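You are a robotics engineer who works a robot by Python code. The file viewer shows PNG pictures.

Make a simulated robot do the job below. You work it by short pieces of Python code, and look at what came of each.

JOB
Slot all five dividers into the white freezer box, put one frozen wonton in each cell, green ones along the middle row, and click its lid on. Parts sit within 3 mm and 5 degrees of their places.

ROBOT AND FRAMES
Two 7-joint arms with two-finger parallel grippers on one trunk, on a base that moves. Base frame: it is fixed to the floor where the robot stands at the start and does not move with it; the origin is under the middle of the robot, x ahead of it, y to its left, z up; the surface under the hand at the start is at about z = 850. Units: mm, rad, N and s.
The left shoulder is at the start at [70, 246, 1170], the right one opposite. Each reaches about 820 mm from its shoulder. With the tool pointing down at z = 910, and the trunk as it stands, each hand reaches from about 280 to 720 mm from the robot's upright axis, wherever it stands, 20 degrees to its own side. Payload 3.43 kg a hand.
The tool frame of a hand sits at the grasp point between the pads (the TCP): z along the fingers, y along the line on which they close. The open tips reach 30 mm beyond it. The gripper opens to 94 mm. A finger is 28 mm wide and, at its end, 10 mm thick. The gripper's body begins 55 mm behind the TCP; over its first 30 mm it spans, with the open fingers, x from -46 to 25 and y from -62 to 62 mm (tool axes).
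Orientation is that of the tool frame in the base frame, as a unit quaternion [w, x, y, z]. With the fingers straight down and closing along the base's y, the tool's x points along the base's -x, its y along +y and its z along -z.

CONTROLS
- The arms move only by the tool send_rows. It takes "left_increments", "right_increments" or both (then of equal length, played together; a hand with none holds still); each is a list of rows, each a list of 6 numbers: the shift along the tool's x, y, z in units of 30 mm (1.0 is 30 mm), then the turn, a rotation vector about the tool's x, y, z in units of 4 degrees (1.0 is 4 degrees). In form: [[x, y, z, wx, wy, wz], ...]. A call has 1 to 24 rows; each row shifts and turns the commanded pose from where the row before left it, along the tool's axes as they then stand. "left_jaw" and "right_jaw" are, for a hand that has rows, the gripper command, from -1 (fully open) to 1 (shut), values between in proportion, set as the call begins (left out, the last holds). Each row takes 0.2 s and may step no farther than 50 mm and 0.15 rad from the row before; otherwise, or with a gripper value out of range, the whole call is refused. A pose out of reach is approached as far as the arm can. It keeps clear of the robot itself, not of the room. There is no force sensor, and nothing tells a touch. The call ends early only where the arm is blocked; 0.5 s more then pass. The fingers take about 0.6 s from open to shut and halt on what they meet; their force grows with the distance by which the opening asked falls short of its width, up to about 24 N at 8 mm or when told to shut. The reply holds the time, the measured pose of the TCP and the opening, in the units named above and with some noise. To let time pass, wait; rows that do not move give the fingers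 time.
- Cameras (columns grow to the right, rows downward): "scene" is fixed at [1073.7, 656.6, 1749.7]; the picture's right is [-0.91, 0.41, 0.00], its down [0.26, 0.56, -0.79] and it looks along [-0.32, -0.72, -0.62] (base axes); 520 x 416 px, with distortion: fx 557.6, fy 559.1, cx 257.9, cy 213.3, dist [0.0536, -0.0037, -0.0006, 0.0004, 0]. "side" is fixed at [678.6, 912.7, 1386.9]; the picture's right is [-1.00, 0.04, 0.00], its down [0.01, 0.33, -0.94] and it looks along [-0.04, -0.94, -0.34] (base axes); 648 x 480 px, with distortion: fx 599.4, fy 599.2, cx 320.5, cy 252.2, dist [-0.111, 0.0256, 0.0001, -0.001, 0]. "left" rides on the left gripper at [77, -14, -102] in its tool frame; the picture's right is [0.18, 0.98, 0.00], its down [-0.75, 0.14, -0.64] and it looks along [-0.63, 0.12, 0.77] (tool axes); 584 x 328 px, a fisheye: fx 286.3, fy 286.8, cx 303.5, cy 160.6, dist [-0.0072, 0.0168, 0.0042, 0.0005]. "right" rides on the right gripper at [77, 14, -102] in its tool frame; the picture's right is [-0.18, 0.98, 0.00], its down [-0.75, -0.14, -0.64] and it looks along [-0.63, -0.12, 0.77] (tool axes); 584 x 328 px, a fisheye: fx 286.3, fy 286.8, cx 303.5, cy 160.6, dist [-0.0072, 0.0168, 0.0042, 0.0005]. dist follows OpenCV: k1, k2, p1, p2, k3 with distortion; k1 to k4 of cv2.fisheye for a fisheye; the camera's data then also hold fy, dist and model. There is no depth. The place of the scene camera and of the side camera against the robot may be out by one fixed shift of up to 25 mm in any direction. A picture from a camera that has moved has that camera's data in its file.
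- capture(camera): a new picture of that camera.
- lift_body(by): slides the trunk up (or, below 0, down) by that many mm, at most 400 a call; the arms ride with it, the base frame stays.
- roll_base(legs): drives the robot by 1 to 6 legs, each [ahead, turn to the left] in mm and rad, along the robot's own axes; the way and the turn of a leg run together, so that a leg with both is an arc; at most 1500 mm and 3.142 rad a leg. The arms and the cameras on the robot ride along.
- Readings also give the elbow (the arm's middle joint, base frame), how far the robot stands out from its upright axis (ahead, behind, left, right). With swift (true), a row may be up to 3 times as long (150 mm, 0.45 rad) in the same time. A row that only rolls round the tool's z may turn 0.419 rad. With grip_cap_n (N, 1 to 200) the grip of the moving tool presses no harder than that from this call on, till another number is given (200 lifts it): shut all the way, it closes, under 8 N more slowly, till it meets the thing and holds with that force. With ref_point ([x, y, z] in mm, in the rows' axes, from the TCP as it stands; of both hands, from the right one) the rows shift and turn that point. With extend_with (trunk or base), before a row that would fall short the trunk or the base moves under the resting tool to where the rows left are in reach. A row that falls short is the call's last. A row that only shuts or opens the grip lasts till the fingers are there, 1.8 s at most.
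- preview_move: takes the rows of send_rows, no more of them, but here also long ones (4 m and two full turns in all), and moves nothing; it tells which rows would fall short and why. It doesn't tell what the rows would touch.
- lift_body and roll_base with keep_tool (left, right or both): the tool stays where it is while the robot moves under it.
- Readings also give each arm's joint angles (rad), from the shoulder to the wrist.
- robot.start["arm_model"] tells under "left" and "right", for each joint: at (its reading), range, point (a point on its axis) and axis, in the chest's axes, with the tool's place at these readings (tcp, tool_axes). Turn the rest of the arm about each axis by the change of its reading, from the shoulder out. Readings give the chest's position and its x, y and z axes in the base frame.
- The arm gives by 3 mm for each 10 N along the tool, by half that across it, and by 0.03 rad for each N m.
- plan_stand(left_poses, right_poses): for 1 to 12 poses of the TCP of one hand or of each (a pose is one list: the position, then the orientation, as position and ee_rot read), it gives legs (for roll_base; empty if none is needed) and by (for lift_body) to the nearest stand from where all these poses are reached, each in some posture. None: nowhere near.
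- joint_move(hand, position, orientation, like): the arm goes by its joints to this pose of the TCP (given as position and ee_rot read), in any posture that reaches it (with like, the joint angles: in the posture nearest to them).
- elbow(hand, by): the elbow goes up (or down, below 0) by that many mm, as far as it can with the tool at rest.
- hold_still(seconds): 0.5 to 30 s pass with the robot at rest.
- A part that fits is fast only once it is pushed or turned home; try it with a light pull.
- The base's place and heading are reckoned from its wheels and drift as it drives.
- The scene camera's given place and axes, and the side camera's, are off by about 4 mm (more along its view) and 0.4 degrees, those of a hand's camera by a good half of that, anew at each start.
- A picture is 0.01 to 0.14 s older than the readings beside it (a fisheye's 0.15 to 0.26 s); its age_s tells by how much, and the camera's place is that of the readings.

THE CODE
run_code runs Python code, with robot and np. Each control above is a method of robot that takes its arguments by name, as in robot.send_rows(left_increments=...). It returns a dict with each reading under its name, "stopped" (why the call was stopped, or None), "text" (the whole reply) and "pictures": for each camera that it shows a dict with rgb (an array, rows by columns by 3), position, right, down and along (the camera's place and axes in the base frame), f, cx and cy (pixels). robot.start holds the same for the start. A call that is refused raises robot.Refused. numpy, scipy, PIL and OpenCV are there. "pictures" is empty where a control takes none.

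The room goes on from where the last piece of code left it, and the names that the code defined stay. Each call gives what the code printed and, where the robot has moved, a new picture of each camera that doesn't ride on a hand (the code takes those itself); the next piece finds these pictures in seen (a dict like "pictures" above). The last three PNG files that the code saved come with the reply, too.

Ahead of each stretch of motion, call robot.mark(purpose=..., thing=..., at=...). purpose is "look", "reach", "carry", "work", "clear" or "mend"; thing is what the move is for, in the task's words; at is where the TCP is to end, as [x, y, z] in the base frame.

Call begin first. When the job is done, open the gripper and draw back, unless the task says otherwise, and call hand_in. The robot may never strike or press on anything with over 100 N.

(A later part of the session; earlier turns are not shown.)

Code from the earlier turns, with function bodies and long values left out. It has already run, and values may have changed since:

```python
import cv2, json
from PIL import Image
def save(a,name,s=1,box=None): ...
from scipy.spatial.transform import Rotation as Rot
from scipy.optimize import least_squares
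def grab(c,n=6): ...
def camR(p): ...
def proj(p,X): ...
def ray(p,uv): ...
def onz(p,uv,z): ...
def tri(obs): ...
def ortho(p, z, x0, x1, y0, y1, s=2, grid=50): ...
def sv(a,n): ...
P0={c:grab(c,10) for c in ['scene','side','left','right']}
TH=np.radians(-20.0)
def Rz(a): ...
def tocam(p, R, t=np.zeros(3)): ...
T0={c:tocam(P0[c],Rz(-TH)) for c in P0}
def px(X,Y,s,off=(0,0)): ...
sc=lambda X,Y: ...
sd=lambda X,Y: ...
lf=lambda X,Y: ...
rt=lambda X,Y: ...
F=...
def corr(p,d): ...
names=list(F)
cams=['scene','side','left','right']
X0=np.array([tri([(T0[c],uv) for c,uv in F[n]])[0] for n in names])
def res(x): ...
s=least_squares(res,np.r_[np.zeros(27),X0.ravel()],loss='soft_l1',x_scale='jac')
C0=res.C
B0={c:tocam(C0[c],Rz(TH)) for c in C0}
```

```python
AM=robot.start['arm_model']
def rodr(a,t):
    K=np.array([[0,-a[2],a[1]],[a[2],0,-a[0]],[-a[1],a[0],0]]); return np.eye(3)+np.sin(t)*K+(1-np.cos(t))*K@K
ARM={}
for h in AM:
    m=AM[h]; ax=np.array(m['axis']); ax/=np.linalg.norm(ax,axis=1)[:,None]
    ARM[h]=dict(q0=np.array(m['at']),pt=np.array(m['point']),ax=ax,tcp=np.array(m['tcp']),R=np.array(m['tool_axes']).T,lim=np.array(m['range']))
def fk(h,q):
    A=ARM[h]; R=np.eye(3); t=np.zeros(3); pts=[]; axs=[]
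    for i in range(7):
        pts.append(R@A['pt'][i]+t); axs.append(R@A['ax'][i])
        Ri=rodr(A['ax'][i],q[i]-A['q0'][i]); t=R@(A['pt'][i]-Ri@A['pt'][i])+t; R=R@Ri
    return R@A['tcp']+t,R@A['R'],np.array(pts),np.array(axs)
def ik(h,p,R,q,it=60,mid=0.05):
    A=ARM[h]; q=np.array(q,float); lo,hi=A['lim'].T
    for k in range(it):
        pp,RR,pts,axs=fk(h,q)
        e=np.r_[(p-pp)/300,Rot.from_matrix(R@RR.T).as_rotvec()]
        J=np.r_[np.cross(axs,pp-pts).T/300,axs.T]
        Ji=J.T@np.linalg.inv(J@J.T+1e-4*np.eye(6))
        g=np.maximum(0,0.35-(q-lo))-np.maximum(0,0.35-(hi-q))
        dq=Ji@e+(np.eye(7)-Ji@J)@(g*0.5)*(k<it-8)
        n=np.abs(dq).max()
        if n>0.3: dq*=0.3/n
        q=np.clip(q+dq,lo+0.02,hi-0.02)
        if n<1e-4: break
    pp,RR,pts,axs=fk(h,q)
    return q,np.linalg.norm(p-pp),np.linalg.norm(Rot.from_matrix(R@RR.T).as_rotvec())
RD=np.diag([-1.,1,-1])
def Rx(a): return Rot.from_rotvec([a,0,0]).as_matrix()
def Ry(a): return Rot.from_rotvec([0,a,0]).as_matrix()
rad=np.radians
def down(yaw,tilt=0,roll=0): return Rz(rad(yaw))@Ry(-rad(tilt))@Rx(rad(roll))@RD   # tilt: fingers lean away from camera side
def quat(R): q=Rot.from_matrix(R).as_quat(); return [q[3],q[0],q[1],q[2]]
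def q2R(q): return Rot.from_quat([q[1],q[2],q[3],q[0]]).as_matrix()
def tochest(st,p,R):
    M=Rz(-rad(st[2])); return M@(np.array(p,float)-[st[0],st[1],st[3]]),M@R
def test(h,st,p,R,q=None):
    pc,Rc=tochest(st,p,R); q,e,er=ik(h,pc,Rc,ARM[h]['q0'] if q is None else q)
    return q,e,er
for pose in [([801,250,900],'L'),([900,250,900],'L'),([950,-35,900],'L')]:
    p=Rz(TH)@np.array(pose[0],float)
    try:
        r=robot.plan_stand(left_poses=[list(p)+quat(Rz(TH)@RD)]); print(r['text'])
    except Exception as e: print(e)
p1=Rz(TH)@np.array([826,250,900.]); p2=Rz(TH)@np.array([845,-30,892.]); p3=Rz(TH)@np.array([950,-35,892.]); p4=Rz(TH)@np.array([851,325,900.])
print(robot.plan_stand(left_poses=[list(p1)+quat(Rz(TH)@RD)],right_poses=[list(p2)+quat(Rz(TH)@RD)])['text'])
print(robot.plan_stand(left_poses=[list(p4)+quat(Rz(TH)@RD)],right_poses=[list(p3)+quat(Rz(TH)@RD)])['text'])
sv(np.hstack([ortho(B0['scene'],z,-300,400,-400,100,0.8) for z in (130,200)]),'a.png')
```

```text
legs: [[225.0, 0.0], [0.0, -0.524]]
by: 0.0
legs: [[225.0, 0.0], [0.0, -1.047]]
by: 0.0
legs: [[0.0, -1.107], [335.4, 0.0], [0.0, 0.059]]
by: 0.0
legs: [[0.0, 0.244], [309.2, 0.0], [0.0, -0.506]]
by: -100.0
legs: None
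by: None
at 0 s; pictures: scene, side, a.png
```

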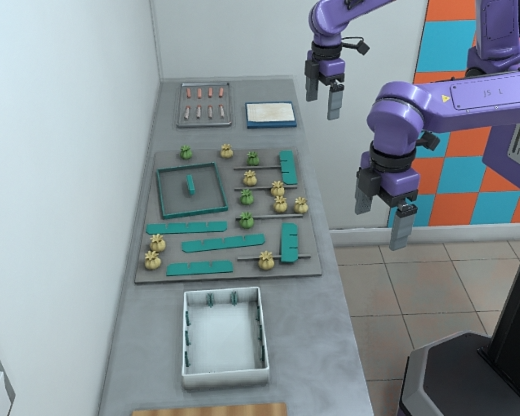

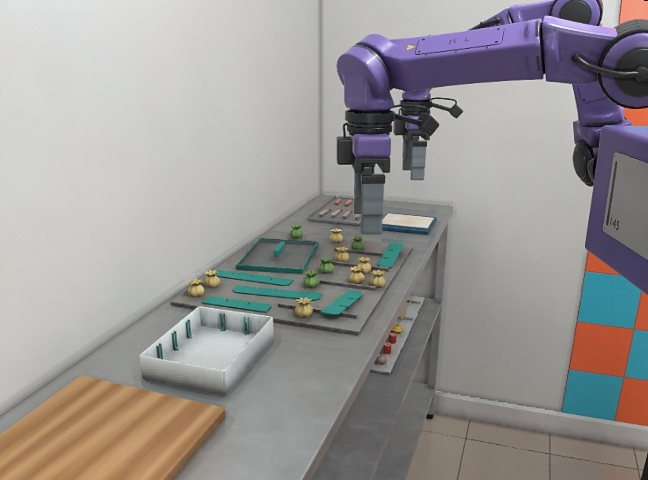

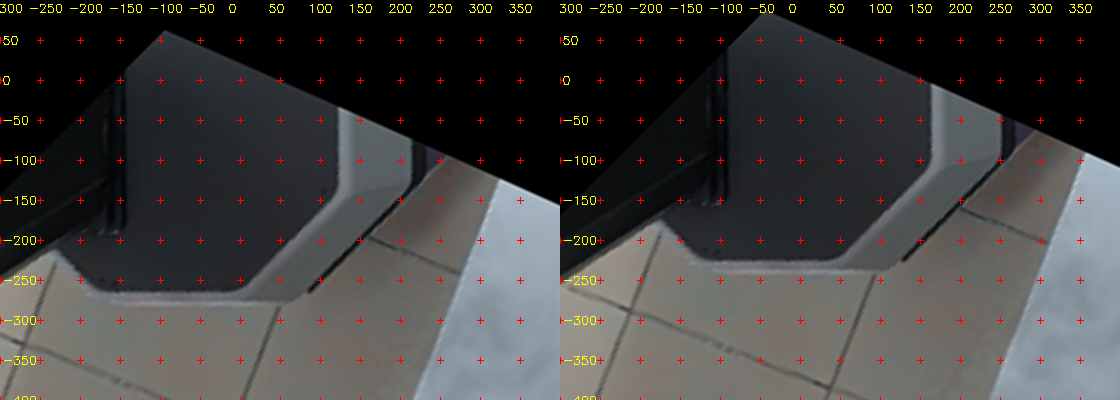

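```python
def horiz(al,cls,dip=0):
    # right hand pointing at azimuth al (dip below horizontal), plate top edge at tool +y (A) or -y (B)
    z=np.array([np.cos(rad(al))*np.cos(rad(dip)),np.sin(rad(al))*np.cos(rad(dip)),-np.sin(rad(dip))])
    up=np.array([np.cos(rad(al))*np.sin(rad(dip)),np.sin(rad(al))*np.sin(rad(dip)),np.cos(rad(dip))])
    y=up if cls=='A' else -up
    return np.c_[np.cross(y,z),y,z]
def path_ik(h,st,poses,q=None,verbose=True):
    q=ARM[h]['q0'].copy() if q is None else q; lo,hi=ARM[h]['lim'].T; out=[]
    p0,R0,_,_=fk(h,q)
    for nm,p,R in poses:
        p1,R1=tochest(st,p,R); rv=Rot.from_matrix(R1@R0.T).as_rotvec(); worst=0; mm=9
        for s_ in np.linspace(0,1,9)[1:]:
            q,e,er=ik(h,p0+(p1-p0)*s_,Rot.from_rotvec(rv*s_).as_matrix()@R0,q,it=25)
            worst=max(worst,e+er*200); mm=min(mm,np.minimum(q-lo,hi-q).min())
        p0,R0=p1,R1; out.append((worst,mm))
        if verbose: print(h,nm.ljust(8),'err %.1f marg %.2f'%(worst,mm),q)
    return out
for st in [(245,70,0,1130),(245,90,5,1130)]:
    print(st)
    HB=('HB',[690,90,1010],horiz(45,'B')); HA=('HA',[660,90,1010],horiz(80,'A'))
    path_ik('right',st,[('L1',[845,-32,892],down(4)),HB,('L2',[830,-100,892],down(0)),HB,('S1',[805,40,892],down(0)),HA,('S2',[642,5,895],down(-98)),('m',[650,40,980],down(-50,0,45)),HA,('m',[620,-150,980],down(30,0,45)),('S3',[606,-380,900],down(89)),('m',[620,-150,980],down(30,0,45)),HA])
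    path_ik('left',st,[('HB',[660,120,1050],down(-45)),('insL',[826,250,905],down(-90)),('HA',[705,85,1050],down(-10)),('insS',[801,200,905],down(0)),('insS',[801,300,905],down(0))])
W0={'Y1':(695,45),'Y2':(957,25),'Y3':(950,-35),'G1':(732,-105),'Y4':(587,-155),'Y5':(640,-165),'Y6':(640,-235),'G2':(726,-200),'Y7':(712,-285),'G3':(697,-380),'Y8':(772,-425),'G4':(893,-428)}
for st in [(245,70,35,1150),(245,90,30,1150),(245,90,35,1170)]:
    print(st)
    path_ik('right',st,[('cell',[851,325,920],down(0)),('cell',[751,175,920],down(0))]+[(k,[*v,915],down(0)) for k,v in W0.items()])
```

```text
(245, 70, 0, 1130)
right L1       err 0.0 marg 0.14 [ 2.1  -0.09  0.32  1.18  0.02 -1.12  0.65]
right HB       err 104.5 marg 0.02 [ 2.42 -0.05  0.46  2.34 -0.89  1.64 -2.26]
right L2       err 0.0 marg 0.15 [ 1.95  0.43  0.84  1.36  1.7   1.33 -2.83]
right HB       err 0.0 marg 0.15 [ 2.42 -0.05  0.46  2.34 -0.89  1.64 -2.26]
right S1       err 0.0 marg 0.18 [ 1.8   0.19  1.09  1.27  1.51  1.46 -2.6 ]
right HA       err 0.0 marg 0.27 [ 0.6   0.85  2.21  2.18  1.96  0.42 -2.73]
right S2       err 0.0 marg 0.10 [ 1.2   0.6   1.8   2.05  0.58  2.12 -0.77]
right m        err 0.0 marg 0.05 [ 1.16  0.85  1.87  2.46  0.36  1.49 -1.1 ]
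right HA       err 0.0 marg 0.04 [ 0.57  0.83  2.24  2.18  1.92  0.45 -2.71]
right m        err 117.0 marg 0.02 [ 0.9   1.29  2.26  2.02  1.61  1.88 -2.98]
right S3       err 360.8 marg 0.02 [ 0.65  1.85  2.25  2.13  1.22  1.5  -2.98]
right m        err 381.0 marg 0.02 [ 1.03  1.31  2.11  2.02  1.66  1.84 -2.98]
right HA       err 90.7 marg 0.02 [ 0.56  0.83  2.25  2.18  1.9   0.45 -2.7 ]
left HB       err 0.0 marg 0.33 [ 2.63  0.25  0.81  1.9  -0.24 -1.3   0.56]
left insL     err 0.0 marg 0.41 [ 2.01  0.44  0.8   1.4  -0.66 -1.33 -0.53]
left HA       err 0.0 marg 0.38 [ 2.58  0.04  0.73  1.66 -0.07 -1.31  1.03]
left insS     err 0.0 marg 0.42 [ 2.22  0.12  0.46  1.48 -0.29 -1.05  0.86]
left insS     err 0.0 marg 0.55 [ 2.27  0.33  0.36  1.55 -0.36 -1.04  0.71]
(245, 90, 5, 1130)
right L1       err 0.0 marg 0.15 [ 2.21 -0.07  0.12  1.35  0.19 -1.    0.47]
right HB       err 63.6 marg 0.02 [ 2.47 -0.05  0.32  2.45 -0.96  1.78 -2.25]
right L2       err 0.0 marg 0.05 [ 2.08  0.56  0.67  1.5   1.77  1.24 -2.81]
right HB       err 0.0 marg 0.05 [ 2.47 -0.05  0.32  2.45 -0.96  1.78 -2.25]
right S1       err 0.0 marg 0.07 [ 1.9   0.36  0.97  1.45  1.58  1.37 -2.54]
right HA       err 0.0 marg 0.14 [ 0.4   1.01  2.4   2.27  2.12  0.42 -2.86]
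right S2       err 16.9 marg 0.02 [ 1.11  0.79  1.89  2.17  0.55  2.15 -0.78]
right m        err 53.9 marg 0.02 [ 1.04  1.07  2.    2.49  0.39  1.45 -1.11]
right HA       err 61.5 marg 0.02 [ 0.39  1.01  2.41  2.27  2.11  0.42 -2.86]
right m        err 135.7 marg 0.02 [ 0.86  1.55  2.24  2.07  1.76  1.8  -2.98]
right S3       err 368.1 marg 0.02 [ 0.4   2.16  2.27  2.13  1.57  1.15 -2.98]
right m        err 348.3 marg 0.02 [ 0.87  1.55  2.23  2.07  1.76  1.8  -2.98]
right HA       err 113.1 marg 0.02 [ 0.39  1.01  2.41  2.27  2.11  0.42 -2.86]
left HB       err 0.0 marg 0.33 [ 2.62  0.06  0.83  1.77 -0.11 -1.28  0.46]
left insL     err 0.0 marg 0.42 [ 1.98  0.22  0.78  1.25 -0.53 -1.32 -0.59]
left HA       err 0.0 marg 0.32 [ 2.5  -0.08  0.82  1.5  -0.05 -1.37  1.05]
left insS     err 0.0 marg 0.34 [ 2.13  0.    0.57  1.33 -0.28 -1.14  0.91]
left insS     err 0.0 marg 0.43 [ 2.18  0.21  0.49  1.43 -0.35 -1.11  0.76]
(245, 70, 35, 1150)
right cell     err 0.0 marg 0.16 [ 2.   -0.1   0.21  0.93  0.18 -1.27  1.22]
right cell     err 0.0 marg 0.34 [ 2.51  0.05  0.15  1.92 -0.04 -0.72  1.07]
right Y1       err 0.0 marg 0.13 [ 2.76  0.16 -0.08  2.38 -0.2  -0.45  0.89]
right Y2       err 0.0 marg 0.24 [ 2.26  0.47 -0.06  1.33 -0.04 -1.05  0.69]
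right Y3       err 0.0 marg 0.60 [ 2.37  0.57 -0.16  1.43 -0.1  -1.    0.6 ]
right G1       err 0.0 marg 0.14 [ 2.78  0.18 -0.63  2.37  0.3  -0.44 -0.1 ]
right Y4       err 302.0 marg 0.02 [ 2.88 -0.38 -0.91  2.49  1.11 -0.66 -0.97]
right Y5       err 282.3 marg 0.02 [ 2.65 -0.09 -0.94  2.49  1.26 -0.58 -1.16]
right Y6       err 107.5 marg 0.02 [ 2.6   0.13 -1.19  2.49  1.22 -0.61 -1.38]
right G2       err 12.0 marg 0.02 [ 2.46  0.05 -1.    2.32  1.2  -0.74 -1.  ]
right Y7       err 0.0 marg 0.20 [ 2.47  0.26 -1.2   2.22  1.16 -0.78 -1.18]
right G3       err 0.0 marg 0.32 [ 2.49  0.5  -1.39  2.01  1.12 -0.87 -1.29]
right Y8       err 0.0 marg 0.49 [ 2.39  0.65 -1.33  1.64  1.08 -1.03 -1.03]
right G4       err 0.0 marg 0.60 [ 2.18  0.81 -1.12  1.1   1.03 -1.27 -0.6 ]
(245, 90, 30, 1150)
right cell     err 0.0 marg 0.15 [ 1.95 -0.12  0.33  0.86  0.08 -1.32  1.26]
right cell     err 0.0 marg 0.34 [ 2.47  0.1   0.25  1.88 -0.19 -0.76  1.17]
right Y1       err 0.0 marg 0.18 [ 2.73  0.24  0.    2.34 -0.41 -0.51  1.06]
right Y2       err 0.0 marg 0.28 [ 2.19  0.51  0.14  1.24 -0.19 -1.13  0.78]
right Y3       err 0.0 marg 0.68 [ 2.29  0.62  0.05  1.34 -0.26 -1.1   0.71]
right G1       err 0.0 marg 0.17 [ 2.8   0.26 -0.53  2.32  0.01 -0.46  0.15]
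right Y4       err 243.6 marg 0.02 [ 2.82 -0.29 -0.85  2.49  1.17 -0.6  -1.08]
right Y5       err 217.6 marg 0.02 [ 2.64 -0.08 -0.86  2.49  1.2  -0.57 -1.12]
right Y6       err 67.1 marg 0.02 [ 2.59  0.11 -1.1   2.48  1.16 -0.61 -1.31]
right G2       err 0.0 marg 0.05 [ 2.46  0.02 -0.92  2.27  1.16 -0.75 -0.94]
right Y7       err 0.0 marg 0.26 [ 2.46  0.23 -1.11  2.16  1.11 -0.78 -1.12]
right G3       err 0.0 marg 0.37 [ 2.47  0.47 -1.29  1.96  1.06 -0.87 -1.22]
right Y8       err 0.0 marg 0.51 [ 2.35  0.62 -1.23  1.58  1.03 -1.05 -0.97]
right G4       err 0.0 marg 0.64 [ 2.11  0.78 -1.01  0.99  1.01 -1.31 -0.53]
(245, 90, 35, 1170)
right cell     err 0.0 marg 0.16 [ 2.02 -0.09  0.16  1.04  0.19 -1.16  1.15]
right cell     err 0.0 marg 0.34 [ 2.49  0.04  0.1   1.96 -0.02 -0.63  0.98]
right Y1       err 0.0 marg 0.12 [ 2.7   0.15 -0.14  2.4  -0.17 -0.34  0.75]
right Y2       err 0.0 marg 0.22 [ 2.24  0.49 -0.1   1.34 -0.02 -0.99  0.62]
right Y3       err 0.0 marg 0.63 [ 2.34  0.59 -0.19  1.42 -0.08 -0.95  0.53]
right G1       err 0.0 marg 0.16 [ 2.76  0.29 -0.67  2.35  0.15 -0.36 -0.08]
right Y4       err 246.9 marg 0.02 [ 2.68 -0.14 -1.01  2.49  1.42 -0.56 -1.43]
right Y5       err 220.9 marg 0.02 [ 2.54  0.03 -0.98  2.49  1.44 -0.57 -1.41]
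right Y6       err 71.5 marg 0.02 [ 2.5   0.23 -1.2   2.47  1.39 -0.64 -1.55]
right G2       err 0.0 marg 0.06 [ 2.38  0.12 -1.02  2.28  1.31 -0.75 -1.13]
right Y7       err 0.0 marg 0.24 [ 2.38  0.34 -1.21  2.16  1.28 -0.8  -1.29]
right G3       err 0.0 marg 0.38 [ 2.39  0.59 -1.38  1.94  1.24 -0.91 -1.36]
right Y8       err 0.0 marg 0.59 [ 2.29  0.73 -1.31  1.56  1.18 -1.07 -1.07]
right G4       err 0.0 marg 0.70 [ 2.08  0.89 -1.09  0.99  1.1  -1.3  -0.61]
at 0 s; pictures: none, as the robot has not moved
```

```python
st=(245,90,3,1170)
def handover(c,al,dip):
    # c: plate centre. returns right and left orientation
    Rr=horiz(al,'A',dip); Rl=np.c_[Rr[:,0],np.cross(-Rr[:,1],Rr[:,0]),-Rr[:,1]]
    return Rr,Rl
for al,dip,c in [(90,45,(720,80,1000)),(90,55,(720,80,1000)),(90,35,(720,80,1000)),(110,45,(700,80,1000)),(100,45,(740,90,1000))]:
    c=np.array(c,float); Rr,Rl=handover(c,al,dip); print('---',al,dip,c)
    HA=('HA',c-Rr[:,2]*30-Rr[:,0]*45,Rr); HL=('HL',c+Rr[:,1]*30,Rl)
    path_ik('right',st,[('m',[760,-150,1050],down(90)),('L1',[845,-32,892],down(184)),('m',[800,0,980],down(90)),HA,('m',[800,0,980],down(90)),('L2',[830,-100,892],down(180)),('m',[800,0,980],down(90)),HA,('S1',[805,40,892],down(0)),HA,('S2',[642,5,895],down(-98)),HA,('S3',[606,-380,900],down(89)),HA])
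    path_ik('left',st,[HL,('insL',[826,250,905],down(-90)),HL,('insL+',[826,250,905],down(90)),HL,('insS',[801,200,905],down(0))])
```

```text
--- 90 45 [ 720.   80. 1000.]
right m        err 0.0 marg 0.12 [ 2.7  -0.06 -0.1   1.79  0.41 -1.08 -1.36]
right L1       err 0.0 marg 0.33 [ 2.06  0.02  0.3   1.27 -0.1  -0.99 -2.52]
right m        err 0.0 marg 0.33 [ 2.38 -0.07  0.29  1.51  0.08 -1.04 -0.85]
right HA       err 0.0 marg 0.37 [ 2.43  0.25  0.34  1.76  0.81 -0.82 -0.11]
right m        err 0.0 marg 0.34 [ 2.37 -0.06  0.3   1.51  0.06 -1.04 -0.84]
right L2       err 0.0 marg 0.40 [ 2.06  0.37  0.49  1.42 -0.53 -1.05 -2.29]
right m        err 0.0 marg 0.35 [ 2.37 -0.05  0.31  1.51  0.05 -1.04 -0.84]
right HA       err 0.0 marg 0.38 [ 2.42  0.26  0.35  1.76  0.78 -0.81 -0.09]
right S1       err 0.0 marg 0.30 [ 2.11 -0.1   0.37  1.37 -0.13 -0.94  0.85]
right HA       err 0.0 marg 0.39 [ 2.21  0.6   0.72  1.76 -0.   -0.73  0.43]
right S2       err 0.0 marg 0.20 [ 2.52 -0.2   0.35  2.11 -0.01 -0.45  2.39]
right HA       err 0.0 marg 0.31 [ 1.94  0.77  1.08  1.76 -0.46 -0.85  0.8 ]
right S3       err 0.0 marg 0.43 [ 2.06  1.95  0.95  2.08 -1.22 -1.84 -0.73]
right HA       err 0.0 marg 0.44 [ 1.96  0.76  1.06  1.76 -0.44 -0.84  0.79]
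left HL       err 0.0 marg 0.34 [ 2.27  0.39  0.7   1.82  0.21 -0.64  0.28]
left insL     err 0.0 marg 0.59 [ 1.98  0.19  0.62  1.28 -0.49 -1.15 -0.67]
left HL       err 0.0 marg 0.60 [ 2.26  0.4   0.71  1.82  0.19 -0.63  0.29]
left insL+    err 0.0 marg 0.30 [ 2.11 -0.09  0.23  1.28  0.06 -0.99  2.12]
left HL       err 0.0 marg 0.37 [ 2.05  0.57  0.98  1.82 -0.34 -0.7   0.71]
left insS     err 0.0 marg 0.49 [ 2.04  0.09  0.61  1.36 -0.45 -1.09  0.98]
--- 90 55 [ 720.   80. 1000.]
right m        err 0.0 marg 0.12 [ 2.7  -0.06 -0.1   1.79  0.41 -1.08 -1.36]
right L1       err 0.0 marg 0.33 [ 2.06  0.02  0.3   1.27 -0.1  -0.99 -2.52]
right m        err 0.0 marg 0.33 [ 2.38 -0.07  0.29  1.51  0.08 -1.04 -0.85]
right HA       err 0.0 marg 0.35 [ 2.5   0.09  0.3   1.73  0.76 -0.85  0.06]
right m        err 0.0 marg 0.35 [ 2.37 -0.06  0.3   1.51  0.06 -1.04 -0.84]
right L2       err 0.0 marg 0.40 [ 2.06  0.37  0.49  1.42 -0.53 -1.05 -2.29]
right m        err 0.0 marg 0.35 [ 2.37 -0.05  0.31  1.51  0.05 -1.04 -0.84]
right HA       err 0.0 marg 0.36 [ 2.5   0.1   0.31  1.73  0.74 -0.84  0.07]
right S1       err 0.0 marg 0.31 [ 2.11 -0.09  0.39  1.37 -0.15 -0.94  0.87]
right HA       err 0.0 marg 0.38 [ 2.31  0.45  0.65  1.73 -0.04 -0.79  0.59]
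right S2       err 0.0 marg 0.23 [ 2.51 -0.18  0.36  2.11 -0.08 -0.46  2.45]
right HA       err 0.0 marg 0.32 [ 2.07  0.65  0.98  1.73 -0.49 -0.93  0.95]
right S3       err 0.0 marg 0.42 [ 2.23  2.01  0.83  2.08 -1.23 -1.94 -0.7 ]
right HA       err 0.0 marg 0.42 [ 2.11  0.62  0.93  1.73 -0.44 -0.9   0.91]
left HL       err 0.0 marg 0.35 [ 2.14  0.52  0.77  1.83  0.29 -0.61  0.08]
left insL     err 0.0 marg 0.58 [ 1.99  0.18  0.61  1.28 -0.47 -1.15 -0.68]
left HL       err 0.0 marg 0.60 [ 2.13  0.53  0.77  1.83  0.28 -0.61  0.09]
left insL+    err 0.0 marg 0.28 [ 2.12 -0.1   0.22  1.28  0.09 -0.99  2.1 ]
left HL       err 0.0 marg 0.37 [ 1.87  0.69  1.1   1.83 -0.31 -0.66  0.55]
left insS     err 0.0 marg 0.50 [ 2.03  0.1   0.63  1.36 -0.48 -1.1   1.  ]
--- 90 35 [ 720.   80. 1000.]
right m        err 0.0 marg 0.12 [ 2.7  -0.06 -0.1   1.79  0.41 -1.08 -1.36]
right L1       err 0.0 marg 0.33 [ 2.06  0.02  0.3   1.27 -0.1  -0.99 -2.52]
right m        err 0.0 marg 0.33 [ 2.38 -0.07  0.29  1.51  0.08 -1.04 -0.85]
right HA       err 0.0 marg 0.38 [ 2.33  0.4   0.39  1.77  0.87 -0.82 -0.26]
right m        err 0.0 marg 0.34 [ 2.37 -0.06  0.3   1.51  0.06 -1.04 -0.84]
right L2       err 0.0 marg 0.40 [ 2.06  0.37  0.49  1.42 -0.53 -1.05 -2.29]
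right m        err 0.0 marg 0.35 [ 2.37 -0.05  0.31  1.51  0.05 -1.04 -0.84]
right HA       err 0.0 marg 0.40 [ 2.33  0.41  0.4   1.77  0.84 -0.81 -0.24]
right S1       err 0.0 marg 0.29 [ 2.12 -0.11  0.36  1.37 -0.11 -0.93  0.84]
right HA       err 0.0 marg 0.39 [ 2.07  0.73  0.81  1.77  0.06 -0.71  0.26]
right S2       err 0.0 marg 0.18 [ 2.53 -0.22  0.34  2.11  0.06 -0.45  2.33]
right HA       err 0.0 marg 0.30 [ 1.75  0.87  1.23  1.77 -0.41 -0.81  0.64]
right S3       err 0.0 marg 0.43 [ 1.85  1.91  1.1   2.08 -1.22 -1.74 -0.76]
right HA       err 0.0 marg 0.46 [ 1.75  0.87  1.22  1.77 -0.41 -0.81  0.64]
left HL       err 0.0 marg 0.34 [ 2.37  0.24  0.66  1.79  0.16 -0.7   0.47]
left insL     err 0.0 marg 0.60 [ 1.98  0.2   0.64  1.28 -0.5  -1.16 -0.66]
left HL       err 0.0 marg 0.60 [ 2.36  0.25  0.67  1.79  0.13 -0.7   0.48]
left insL+    err 0.0 marg 0.30 [ 2.11 -0.08  0.24  1.28  0.04 -1.    2.13]
left HL       err 0.0 marg 0.37 [ 2.17  0.43  0.9   1.79 -0.34 -0.78  0.86]
left insS     err 0.0 marg 0.48 [ 2.04  0.08  0.6   1.36 -0.44 -1.08  0.97]
--- 110 45 [ 700.   80. 1000.]
right m        err 0.0 marg 0.12 [ 2.7  -0.06 -0.1   1.79  0.41 -1.08 -1.36]
right L1       err 0.0 marg 0.33 [ 2.06  0.02  0.3   1.27 -0.1  -0.99 -2.52]
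right m        err 0.0 marg 0.33 [ 2.38 -0.07  0.29  1.51  0.08 -1.04 -0.85]
right HA       err 0.0 marg 0.36 [ 2.34  0.18  0.38  1.6   0.78 -1.14 -0.11]
right m        err 0.0 marg 0.34 [ 2.37 -0.06  0.3   1.51  0.06 -1.04 -0.84]
right L2       err 0.0 marg 0.40 [ 2.06  0.36  0.49  1.42 -0.53 -1.04 -2.29]
right m        err 0.0 marg 0.35 [ 2.37 -0.05  0.31  1.51  0.05 -1.04 -0.84]
right HA       err 0.0 marg 0.37 [ 2.33  0.2   0.39  1.6   0.75 -1.13 -0.1 ]
right S1       err 0.0 marg 0.30 [ 2.11 -0.1   0.37  1.37 -0.13 -0.93  0.85]
right HA       err 0.0 marg 0.39 [ 2.09  0.52  0.82  1.6   0.1  -1.08  0.3 ]
right S2       err 0.0 marg 0.19 [ 2.53 -0.21  0.35  2.11  0.02 -0.45  2.37]
right HA       err 0.0 marg 0.33 [ 1.84  0.66  1.17  1.6  -0.25 -1.18  0.58]
right S3       err 0.0 marg 0.43 [ 2.02  1.94  0.98  2.08 -1.22 -1.81 -0.74]
right HA       err 0.0 marg 0.43 [ 1.86  0.65  1.14  1.6  -0.23 -1.17  0.56]
left HL       err 0.0 marg 0.34 [ 2.43  0.38  0.64  2.1   0.12 -0.17  0.45]
left insL     err 0.0 marg 0.53 [ 1.96  0.22  0.67  1.28 -0.53 -1.18 -0.64]
left HL       err 0.0 marg 0.41 [ 2.43  0.39  0.65  2.1   0.05 -0.17  0.51]
left insL+    err 0.0 marg 0.28 [ 2.11 -0.08  0.24  1.28  0.04 -1.    2.13]
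left HL       err 0.0 marg 0.36 [ 2.35  0.47  0.73  2.1  -0.59 -0.2   1.11]
left insS     err 0.0 marg 0.49 [ 2.02  0.1   0.63  1.36 -0.48 -1.1   1.  ]
--- 100 45 [ 740.   90. 1000.]
right m        err 0.0 marg 0.12 [ 2.7  -0.06 -0.1   1.79  0.41 -1.08 -1.36]
right L1       err 0.0 marg 0.33 [ 2.06  0.02  0.3   1.27 -0.1  -0.99 -2.52]
right m        err 0.0 marg 0.33 [ 2.38 -0.07  0.29  1.51  0.08 -1.04 -0.85]
right HA       err 0.0 marg 0.36 [ 2.3   0.17  0.37  1.52  0.8  -1.05 -0.05]
right m        err 0.0 marg 0.34 [ 2.37 -0.06  0.3   1.51  0.06 -1.04 -0.84]
right L2       err 0.0 marg 0.40 [ 2.06  0.36  0.49  1.42 -0.53 -1.04 -2.29]
right m        err 0.0 marg 0.35 [ 2.37 -0.05  0.31  1.51  0.05 -1.04 -0.84]
right HA       err 0.0 marg 0.37 [ 2.3   0.19  0.38  1.52  0.78 -1.05 -0.04]
right S1       err 0.0 marg 0.30 [ 2.11 -0.1   0.37  1.37 -0.13 -0.94  0.85]
right HA       err 0.0 marg 0.39 [ 2.08  0.5   0.81  1.52  0.09 -0.98  0.37]
right S2       err 0.0 marg 0.20 [ 2.52 -0.2   0.35  2.11 -0.01 -0.45  2.39]
right HA       err 0.0 marg 0.32 [ 1.83  0.63  1.18  1.52 -0.31 -1.08  0.66]
right S3       err 0.0 marg 0.43 [ 1.98  1.93  1.    2.08 -1.22 -1.8  -0.74]
right HA       err 0.0 marg 0.44 [ 1.85  0.63  1.15  1.52 -0.29 -1.08  0.65]
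left HL       err 0.0 marg 0.34 [ 2.3   0.4   0.66  1.86  0.19 -0.49  0.34]
left insL     err 0.0 marg 0.60 [ 1.98  0.2   0.64  1.28 -0.5  -1.16 -0.66]
left HL       err 0.0 marg 0.61 [ 2.3   0.41  0.67  1.86  0.16 -0.49  0.37]
left insL+    err 0.0 marg 0.29 [ 2.11 -0.09  0.24  1.28  0.05 -0.99  2.12]
left HL       err 0.0 marg 0.36 [ 2.11  0.57  0.9   1.86 -0.42 -0.55  0.84]
left insS     err 0.0 marg 0.49 [ 2.03  0.09  0.61  1.36 -0.46 -1.09  0.98]
at 0 s; pictures: none, as the robot has not moved
```

```python
RT=Rz(-TH)   # base -> counter frame
def toB(p): return (RT.T@np.array(p,float))
VIEWS=[]
for c in P0: VIEWS.append(dict(cam=c,p=T0[c],stand=0,tag='start'))
robot.mark(purpose='reach',thing='long divider',at=toB([845,-32,892]).round().tolist())
r=robot.roll_base(legs=[[260,0],[0,float(rad(-17))]])
print(r['text'])
P1={c:grab(c,8) for c in ['scene','side','left','right']}
T1={c:tocam(P1[c],RT) for c in P1}
save(P1['left']['rgb'],'a.png',2.5); save(P1['right']['rgb'],'b.png',2.5)
```

```text
t: 3.6
left_position: [836.2, -110.2, 1158.8]
left_ee_rot: [0.0, 0.143, 0.99, 0.0]
left_gripper_width: 93.9
left_joint angles: [2.423, -0.126, 0.44, 1.009, 0.326, -1.717, 0.969]
left_elbow: [581.8, 110.9, 1365.6]
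right_position: [558.1, -510.4, 1131.7]
right_ee_rot: [-0.001, 0.143, 0.99, 0.0]
right_gripper_width: 94.0
right_joint angles: [2.911, -0.056, -0.496, 1.866, 0.539, -1.3, -0.192]
right_elbow: [347.6, -281.9, 1449.4]
trunk travel left (down, up): [-750.0, 90.0]
robot x, y, heading: [261.0, 2.8, -0.287]
stands out: [644.0, 272.0, 309.0, 466.0]
chest position: [260.4, -0.2, 1170.1]
chest axes: [[0.9588, -0.2841, -0.0003], [0.2841, 0.9588, -0.0003], [0.0004, 0.0002, 1.0]]
at 4 s; pictures: scene, side, a.png, b.png
```

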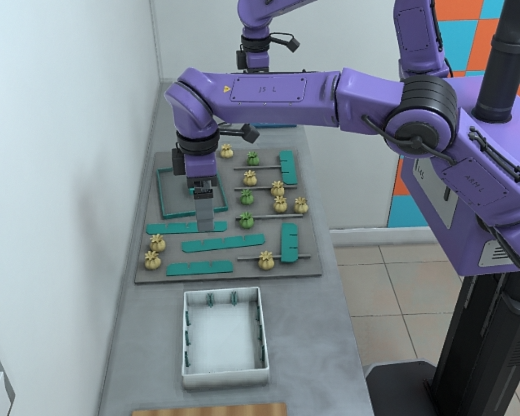

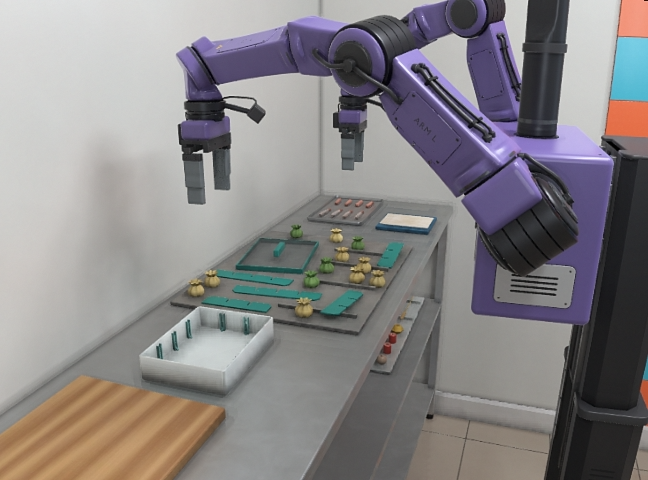

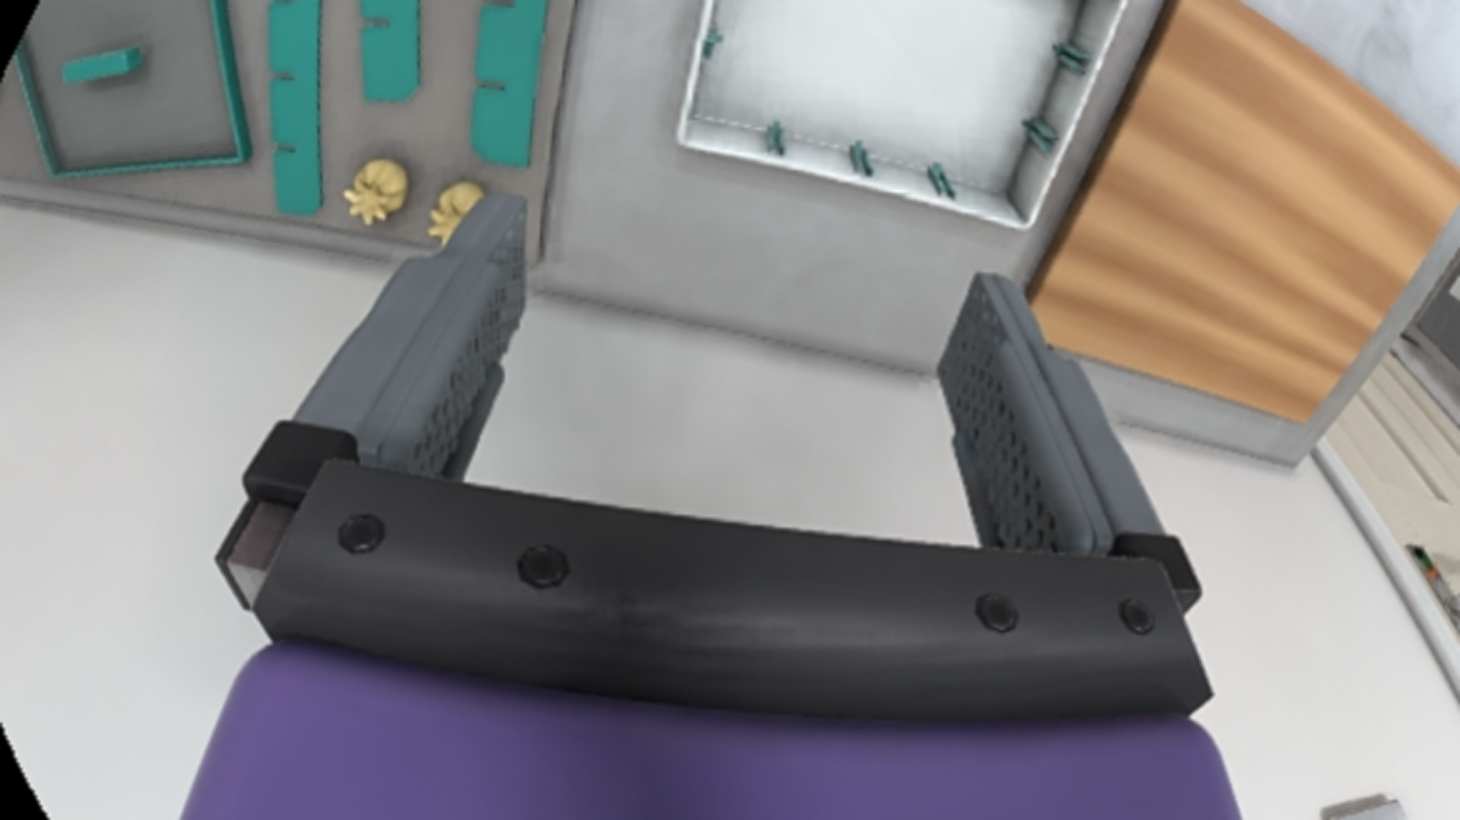

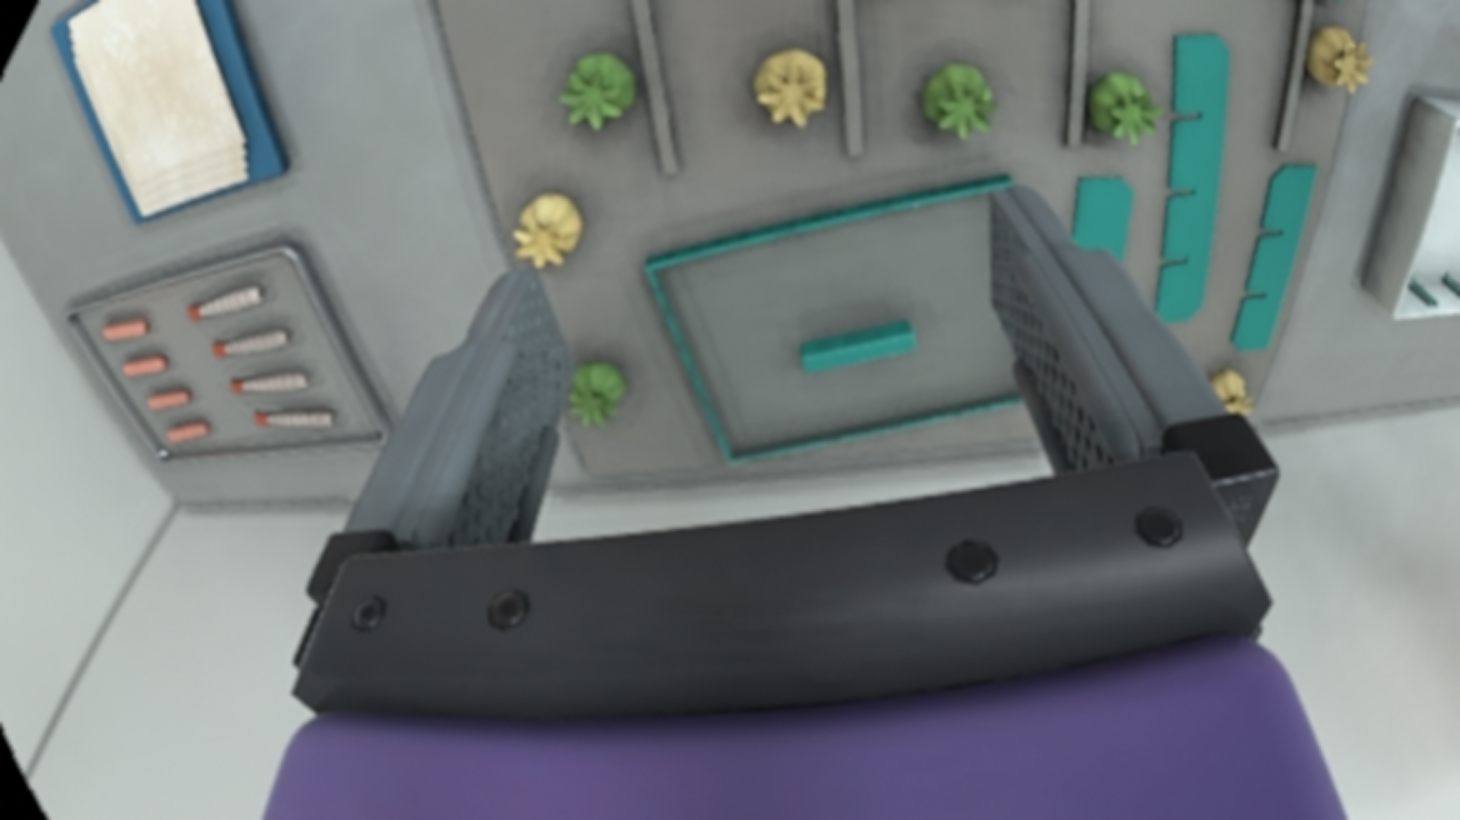

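```python
from scipy.spatial.transform import Slerp
from scipy.ndimage import uniform_filter1d, map_coordinates, gaussian_filter
def rpose(r,h): return RT@np.array(r[h+'_position'],float), RT@q2R(r[h+'_ee_rot'])
def state(n=8):
    rs=[robot.capture(camera='left') for i in range(n)]; o={}
    for h in ['left','right']:
        ps=[rpose(r,h) for r in rs]
        o[h]=(np.mean([p for p,R in ps],0),Rot.from_matrix([R for p,R in ps]).mean().as_matrix())
        o[h+'_sd']=np.std([p for p,R in ps],0); o[h+'_w']=np.mean([r[h+'_gripper_width'] for r in rs]); o[h+'_q']=np.mean([r[h+'_joint angles'] for r in rs],0)
    return o
r=robot.capture(camera='left'); print(r['text']); print(r.keys())
S=state(12); print(S)
for i in range(4):
    r=robot.capture(camera='left'); p=r['pictures']['left']; pp,R=rpose(r,'left'); q=tocam(p,RT)
    print(r['left_position'],r['left_ee_rot'],p['position'],R.T@(q['position']-pp),np.round(camR(q)@R,4).tolist())
```

```text
taken
dict_keys(['stopped', 'text', 'taken', 'pictures'])
Traceback (most recent call last):
  File "code9", line 13, in <module>
    S=state(12); print(S)
  File "code9", line 8, in state
    ps=[rpose(r,h) for r in rs]
        ~~~~~^^^^^
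  File "code9", line 4, in rpose
    def rpose(r,h): return RT@np.array(r[h+'_position'],float), RT@q2R(r[h+'_ee_rot'])
                                       ~^^^^^^^^^^^^^^^
KeyError: 'left_position'
at 4 s; pictures: none, as the robot has not moved
```

```python
for h in ['left','right']:
    for i in range(4):
        p=robot.capture(camera=h)['pictures'][h]; print(h,p['position'],p['along'].tolist(),p['right'].tolist(),p['age_s'])
for h in ['left','right']:
    p=robot.start['pictures'].get(h)
    pp,R=rpose(robot.start,h); q=T0[h]
    print(R.T@(q['position']-pp),np.round(camR(q)@R,4).tolist())
print(robot.preview_move(left_increments=[[0,0,0,0,0,0]]))
```

```text
left [ 759.6  -99.8 1260.9] [0.6372, -0.0675, -0.7678] [0.1031, 0.9946, -0.0018] 0.243
left [ 759.6  -99.8 1260.9] [0.6372, -0.0675, -0.7678] [0.1031, 0.9946, -0.0018] 0.243
left [ 759.6  -99.8 1260.9] [0.6372, -0.0675, -0.7678] [0.1031, 0.9946, -0.0018] 0.243
left [ 759.6  -99.8 1260.9] [0.6372, -0.0675, -0.7678] [0.1031, 0.9946, -0.0018] 0.243
right [ 488.1 -472.9 1232.3] [0.5728, -0.2926, -0.7657] [0.4556, 0.8901, 0.0007] 0.162
right [ 488.1 -472.9 1232.3] [0.5728, -0.2926, -0.7657] [0.4556, 0.8901, 0.0007] 0.162
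right [ 488.1 -472.9 1232.3] [0.5728, -0.2926, -0.7657] [0.4556, 0.8901, 0.0007] 0.162
right [ 488.1 -472.9 1232.3] [0.5728, -0.2926, -0.7657] [0.4556, 0.8901, 0.0007] 0.162
[ 78.4 -14.1 -99.9] [[0.183, 0.9831, 0.0005], [-0.7542, 0.1407, -0.6414], [-0.6306, 0.117, 0.7672]]
[  77.2    12.3  -100.58] [[-0.1849, 0.9828, -0.0009], [-0.7546, -0.1425, -0.6405], [-0.6296, -0.1177, 0.7679]]
{'stopped': None, 'text': 'every row is in reach', 'every row is in reach': '', 'pictures': {}}
at 4 s; pictures: scene, side
```

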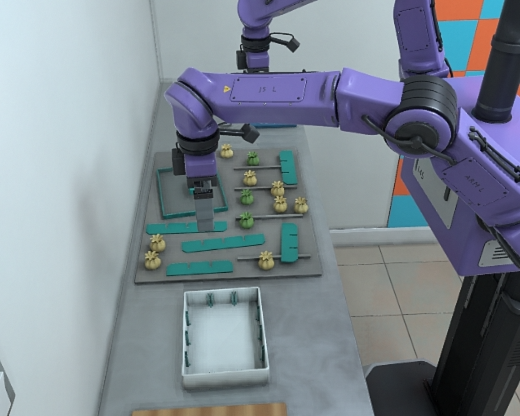

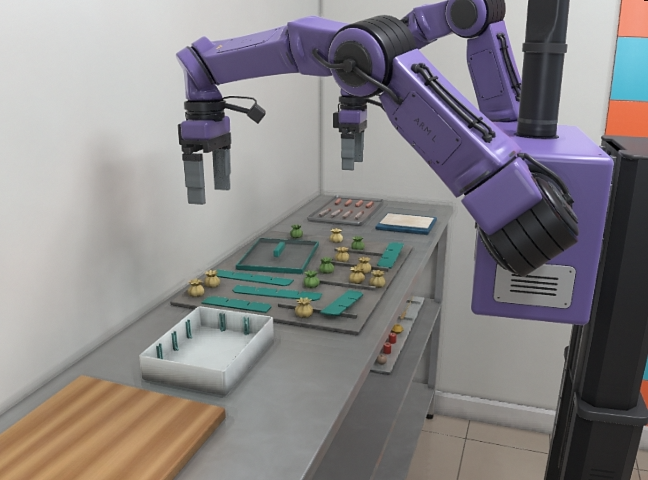

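```python
import time
prev=None
for i in range(8):
    time.sleep(0.05)
    p=robot.capture(camera='left')['pictures']['left']; print(p['position'],p['along'].tolist(),p['age_s'], None if prev is None else np.abs(prev.astype(int)-p['rgb']).mean()); prev=p['rgb']
```

```text
[ 759.6  -99.8 1260.9] [0.6372, -0.0675, -0.7678] 0.243 None
[ 759.6  -99.8 1260.9] [0.6372, -0.0675, -0.7678] 0.243 0.8413050590266177
[ 759.6  -99.8 1260.9] [0.6372, -0.0675, -0.7678] 0.243 2.4360991619334
[ 759.6  -99.8 1260.9] [0.6372, -0.0675, -0.7678] 0.243 11.742532924044994
[ 759.6  -99.8 1260.9] [0.6372, -0.0675, -0.7678] 0.243 7.989190054571779
[ 759.6  -99.8 1260.9] [0.6372, -0.0675, -0.7678] 0.243 3.3769994570664883
[ 759.6  -99.8 1260.9] [0.6372, -0.0675, -0.7678] 0.243 16.300739920926606
[ 759.6  -99.8 1260.9] [0.6372, -0.0675, -0.7678] 0.243 1.7996540539035528
at 4 s; pictures: none, as the robot has not moved
```

```python
CM={'left':np.array([77.4,-14.1,-101.6]),'right':np.array([77.4,14.1,-101.6])}
def _mr(s):
    al=np.array([-0.6306,s*0.1175,0.7672]); ri=np.array([s*0.1832,0.9831,0]); al/=np.linalg.norm(al); ri-=al*(ri@al); ri/=np.linalg.norm(ri)
    return np.array([ri,np.cross(al,ri),al])
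CR={'left':_mr(1),'right':_mr(-1)}   # rows: camera axes in tool frame
LAST={'left_position':[836.2,-110.2,1158.8],'left_ee_rot':[0.0,0.143,0.99,0.0],'right_position':[558.1,-510.4,1131.7],'right_ee_rot':[-0.001,0.143,0.99,0.0],'left_gripper_width':93.9,'right_gripper_width':94}
def campose(h,q):
    R=camR(q).T@CR[h]; return q['position']-R@CM[h],R
def meas(h,q=None):
    if q is None: q=tocam(robot.capture(camera=h)['pictures'][h],RT)
    p1,R1=campose(h,q); p2,R2=rpose(LAST,h)
    return (p1+p2)/2,Rot.from_matrix([R1,R2]).mean([0.65,0.35]).as_matrix()
CMD={}
for h in ['left','right']:
    p,R=meas(h); CMD[h]=(p,down(20+np.degrees(-0.2878))); print(h,p,campose(h,T1[h])[0],Rot.from_matrix(R@CMD[h][1].T).as_rotvec()*57.3)
def dense(start,wps,v,w,blend):
    P=[start[0]]; Q=[Rot.from_matrix(start[1])]; ds=0.02
    pts=[start]+list(wps)
    for a,b in zip(pts[:-1],pts[1:]):
        vv=b[2] if len(b)>2 else v
        pa,pb=np.array(a[0],float),np.array(b[0],float); rv=Rot.from_matrix(b[1]@a[1].T).as_rotvec()
        L=max(np.linalg.norm(pb-pa)/vv,np.linalg.norm(rv)/w); n=max(1,int(np.ceil(L/ds)))
        for s in np.linspace(0,1,n+1)[1:]:
            P.append(pa+(pb-pa)*s); Q.append(Rot.from_rotvec(rv*s)*Rot.from_matrix(a[1]))
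    q=np.array([x.as_quat() for x in Q])
    for i in range(1,len(q)):
        if q[i]@q[i-1]<0: q[i]*=-1
    A=np.c_[np.array(P),q]; k=max(1,int(blend/ds))
    A=np.r_[np.repeat(A[:1],k//2+1,0),A,np.repeat(A[-1:],k//2+1,0)]
    A=uniform_filter1d(A,k,axis=0,mode='nearest')
    return A,(len(A)-1)*ds
def sample(A,N):
    t=np.linspace(0,len(A)-1,N+1); B=np.stack([np.interp(t,np.arange(len(A)),A[:,j]) for j in range(7)],1)
    return [(b[:3],Rot.from_quat(b[3:]).as_matrix()) for b in B]
def torows(ps):
    return [list(map(float,np.r_[a[1].T@(b[0]-a[0])/30,Rot.from_matrix(a[1].T@b[1]).as_rotvec()/rad(4)])) for a,b in zip(ps[:-1],ps[1:])]
def plan(left=None,right=None,v=42,w=0.14,blend=2.0,nmin=1,delay=None):
    D={h:dense(CMD[h],x,v,w,blend) for h,x in (('left',left),('right',right)) if x is not None}
    N=max(nmin,int(np.ceil(max(d[1] for d in D.values())-0.1)))
    return {h:sample(D[h][0],N) for h in D},N
def show(h):
    p,R=meas(h); c=CMD[h]
    print(h,'at',p.round(1),'meas-cmd',(p-c[0]).round(1),'rot',(Rot.from_matrix(R@c[1].T).as_rotvec()*57.3).round(2),'w',LAST[h+'_gripper_width'],'q',LAST.get(h+'_joint angles'))
def prev(**k):
    PS,N=plan(**k); step=int(np.ceil(N/24)); a={}
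    for h in PS:
        ps=PS[h][::step]
        if (N%step): ps=ps+[PS[h][-1]]
        a[h+'_increments']=torows(ps)
    t=robot.preview_move(**a)['text']; print(N,'rows:',t); return t.startswith('every row is in reach')
def jaw(wd): return float(np.clip(1-2*wd/94,-1,1))
LOG=[]
def move(lw=None,rw=None,cap=None,check=True,quiet=False,**k):
    global LAST
    if check:
        PS,N=plan(**k)
        if N>3 and not prev(**k): raise RuntimeError('preview failed')
    PS,N=plan(**k); nc=int(np.ceil(N/24)); cuts=np.linspace(0,N,nc+1).round().astype(int)
    for i0,i1 in zip(cuts[:-1],cuts[1:]):
        a={h+'_increments':torows(PS[h][i0:i1+1]) for h in PS}
        if lw is not None: a['left_jaw']=jaw(lw)
        if rw is not None: a['right_jaw']=jaw(rw)
        if cap is not None: a['grip_cap_n']=cap
        r=robot.send_rows(**a); LAST=r
        for h in PS: CMD[h]=PS[h][i1]
        LOG.append((r['t'],{h:CMD[h] for h in CMD},{k_:v_ for k_,v_ in r.items() if k_!='pictures'}))
        if r['stopped']:
            print('STOPPED',r['text']); raise RuntimeError('stopped')
    if not quiet:
        print('t',r['t'],'chest z',r['chest position'][2])
        for h in PS: show(h)
    return r
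def mark(purpose,thing,p): robot.mark(purpose=purpose,thing=thing,at=toB(p).round().tolist())
def look(h,tag,n=5,stand=1):
    q=tocam(grab(h,n),RT); v=dict(cam=h,p=q,stand=stand,tag=tag)
    if h in CM:
        p,R=meas(h,q); v['tool']=(p,R); v['cmd']=CMD[h]; v['w']=LAST[h+'_gripper_width']
    VIEWS.append(v); return v
for h in ['left','right']:
    VIEWS.append(dict(cam=h,p=T1[h],stand=1,tag='arrive',tool=meas(h),w=94))
for v in VIEWS[2:4]:
    h=v['cam']; a=campose(h,v['p']); b=rpose(robot.start,h); v['tool']=((a[0]+b[0])/2,a[1]); v['w']=94
prev(right=[([780,-150,1040],down(94)),([845,-32,960],down(184))],left=[([745,240,1040],down(0))])
```

```text
left [ 823.86  183.55 1159.02] [ 824.27  184.65 1159.23] [-0.07  0.02  0.03]
right [ 698.88 -287.78 1131.29] [ 698.75 -286.82 1130.88] [ 0.01 -0.05 -0.02]
25 rows: every row is in reach
at 4 s; pictures: scene, side
```

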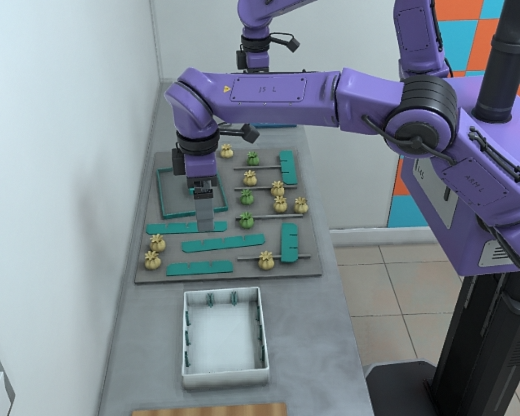

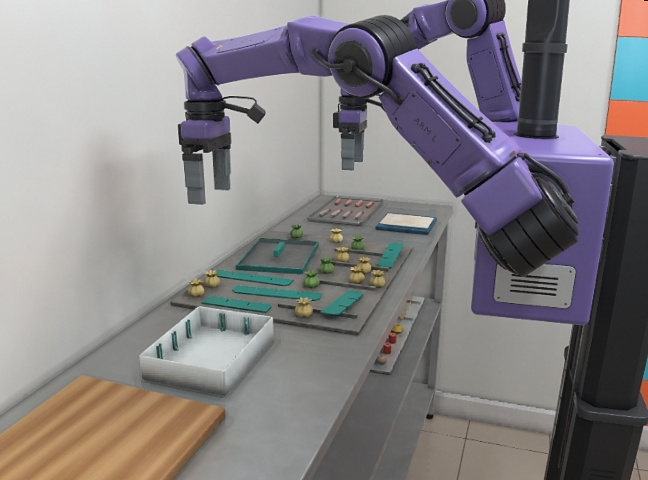

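```python
sv(ortho(T1['left'],864,740,1010,-160,100,4),'a.png')
sv(ortho(T1['right'],864,660,1010,-160,100,4),'b.png')
sv(ortho(T1['left'],898,740,920,120,380,4.5),'c.png')
```

```text
at 4 s; pictures: a.png, b.png, c.png
```

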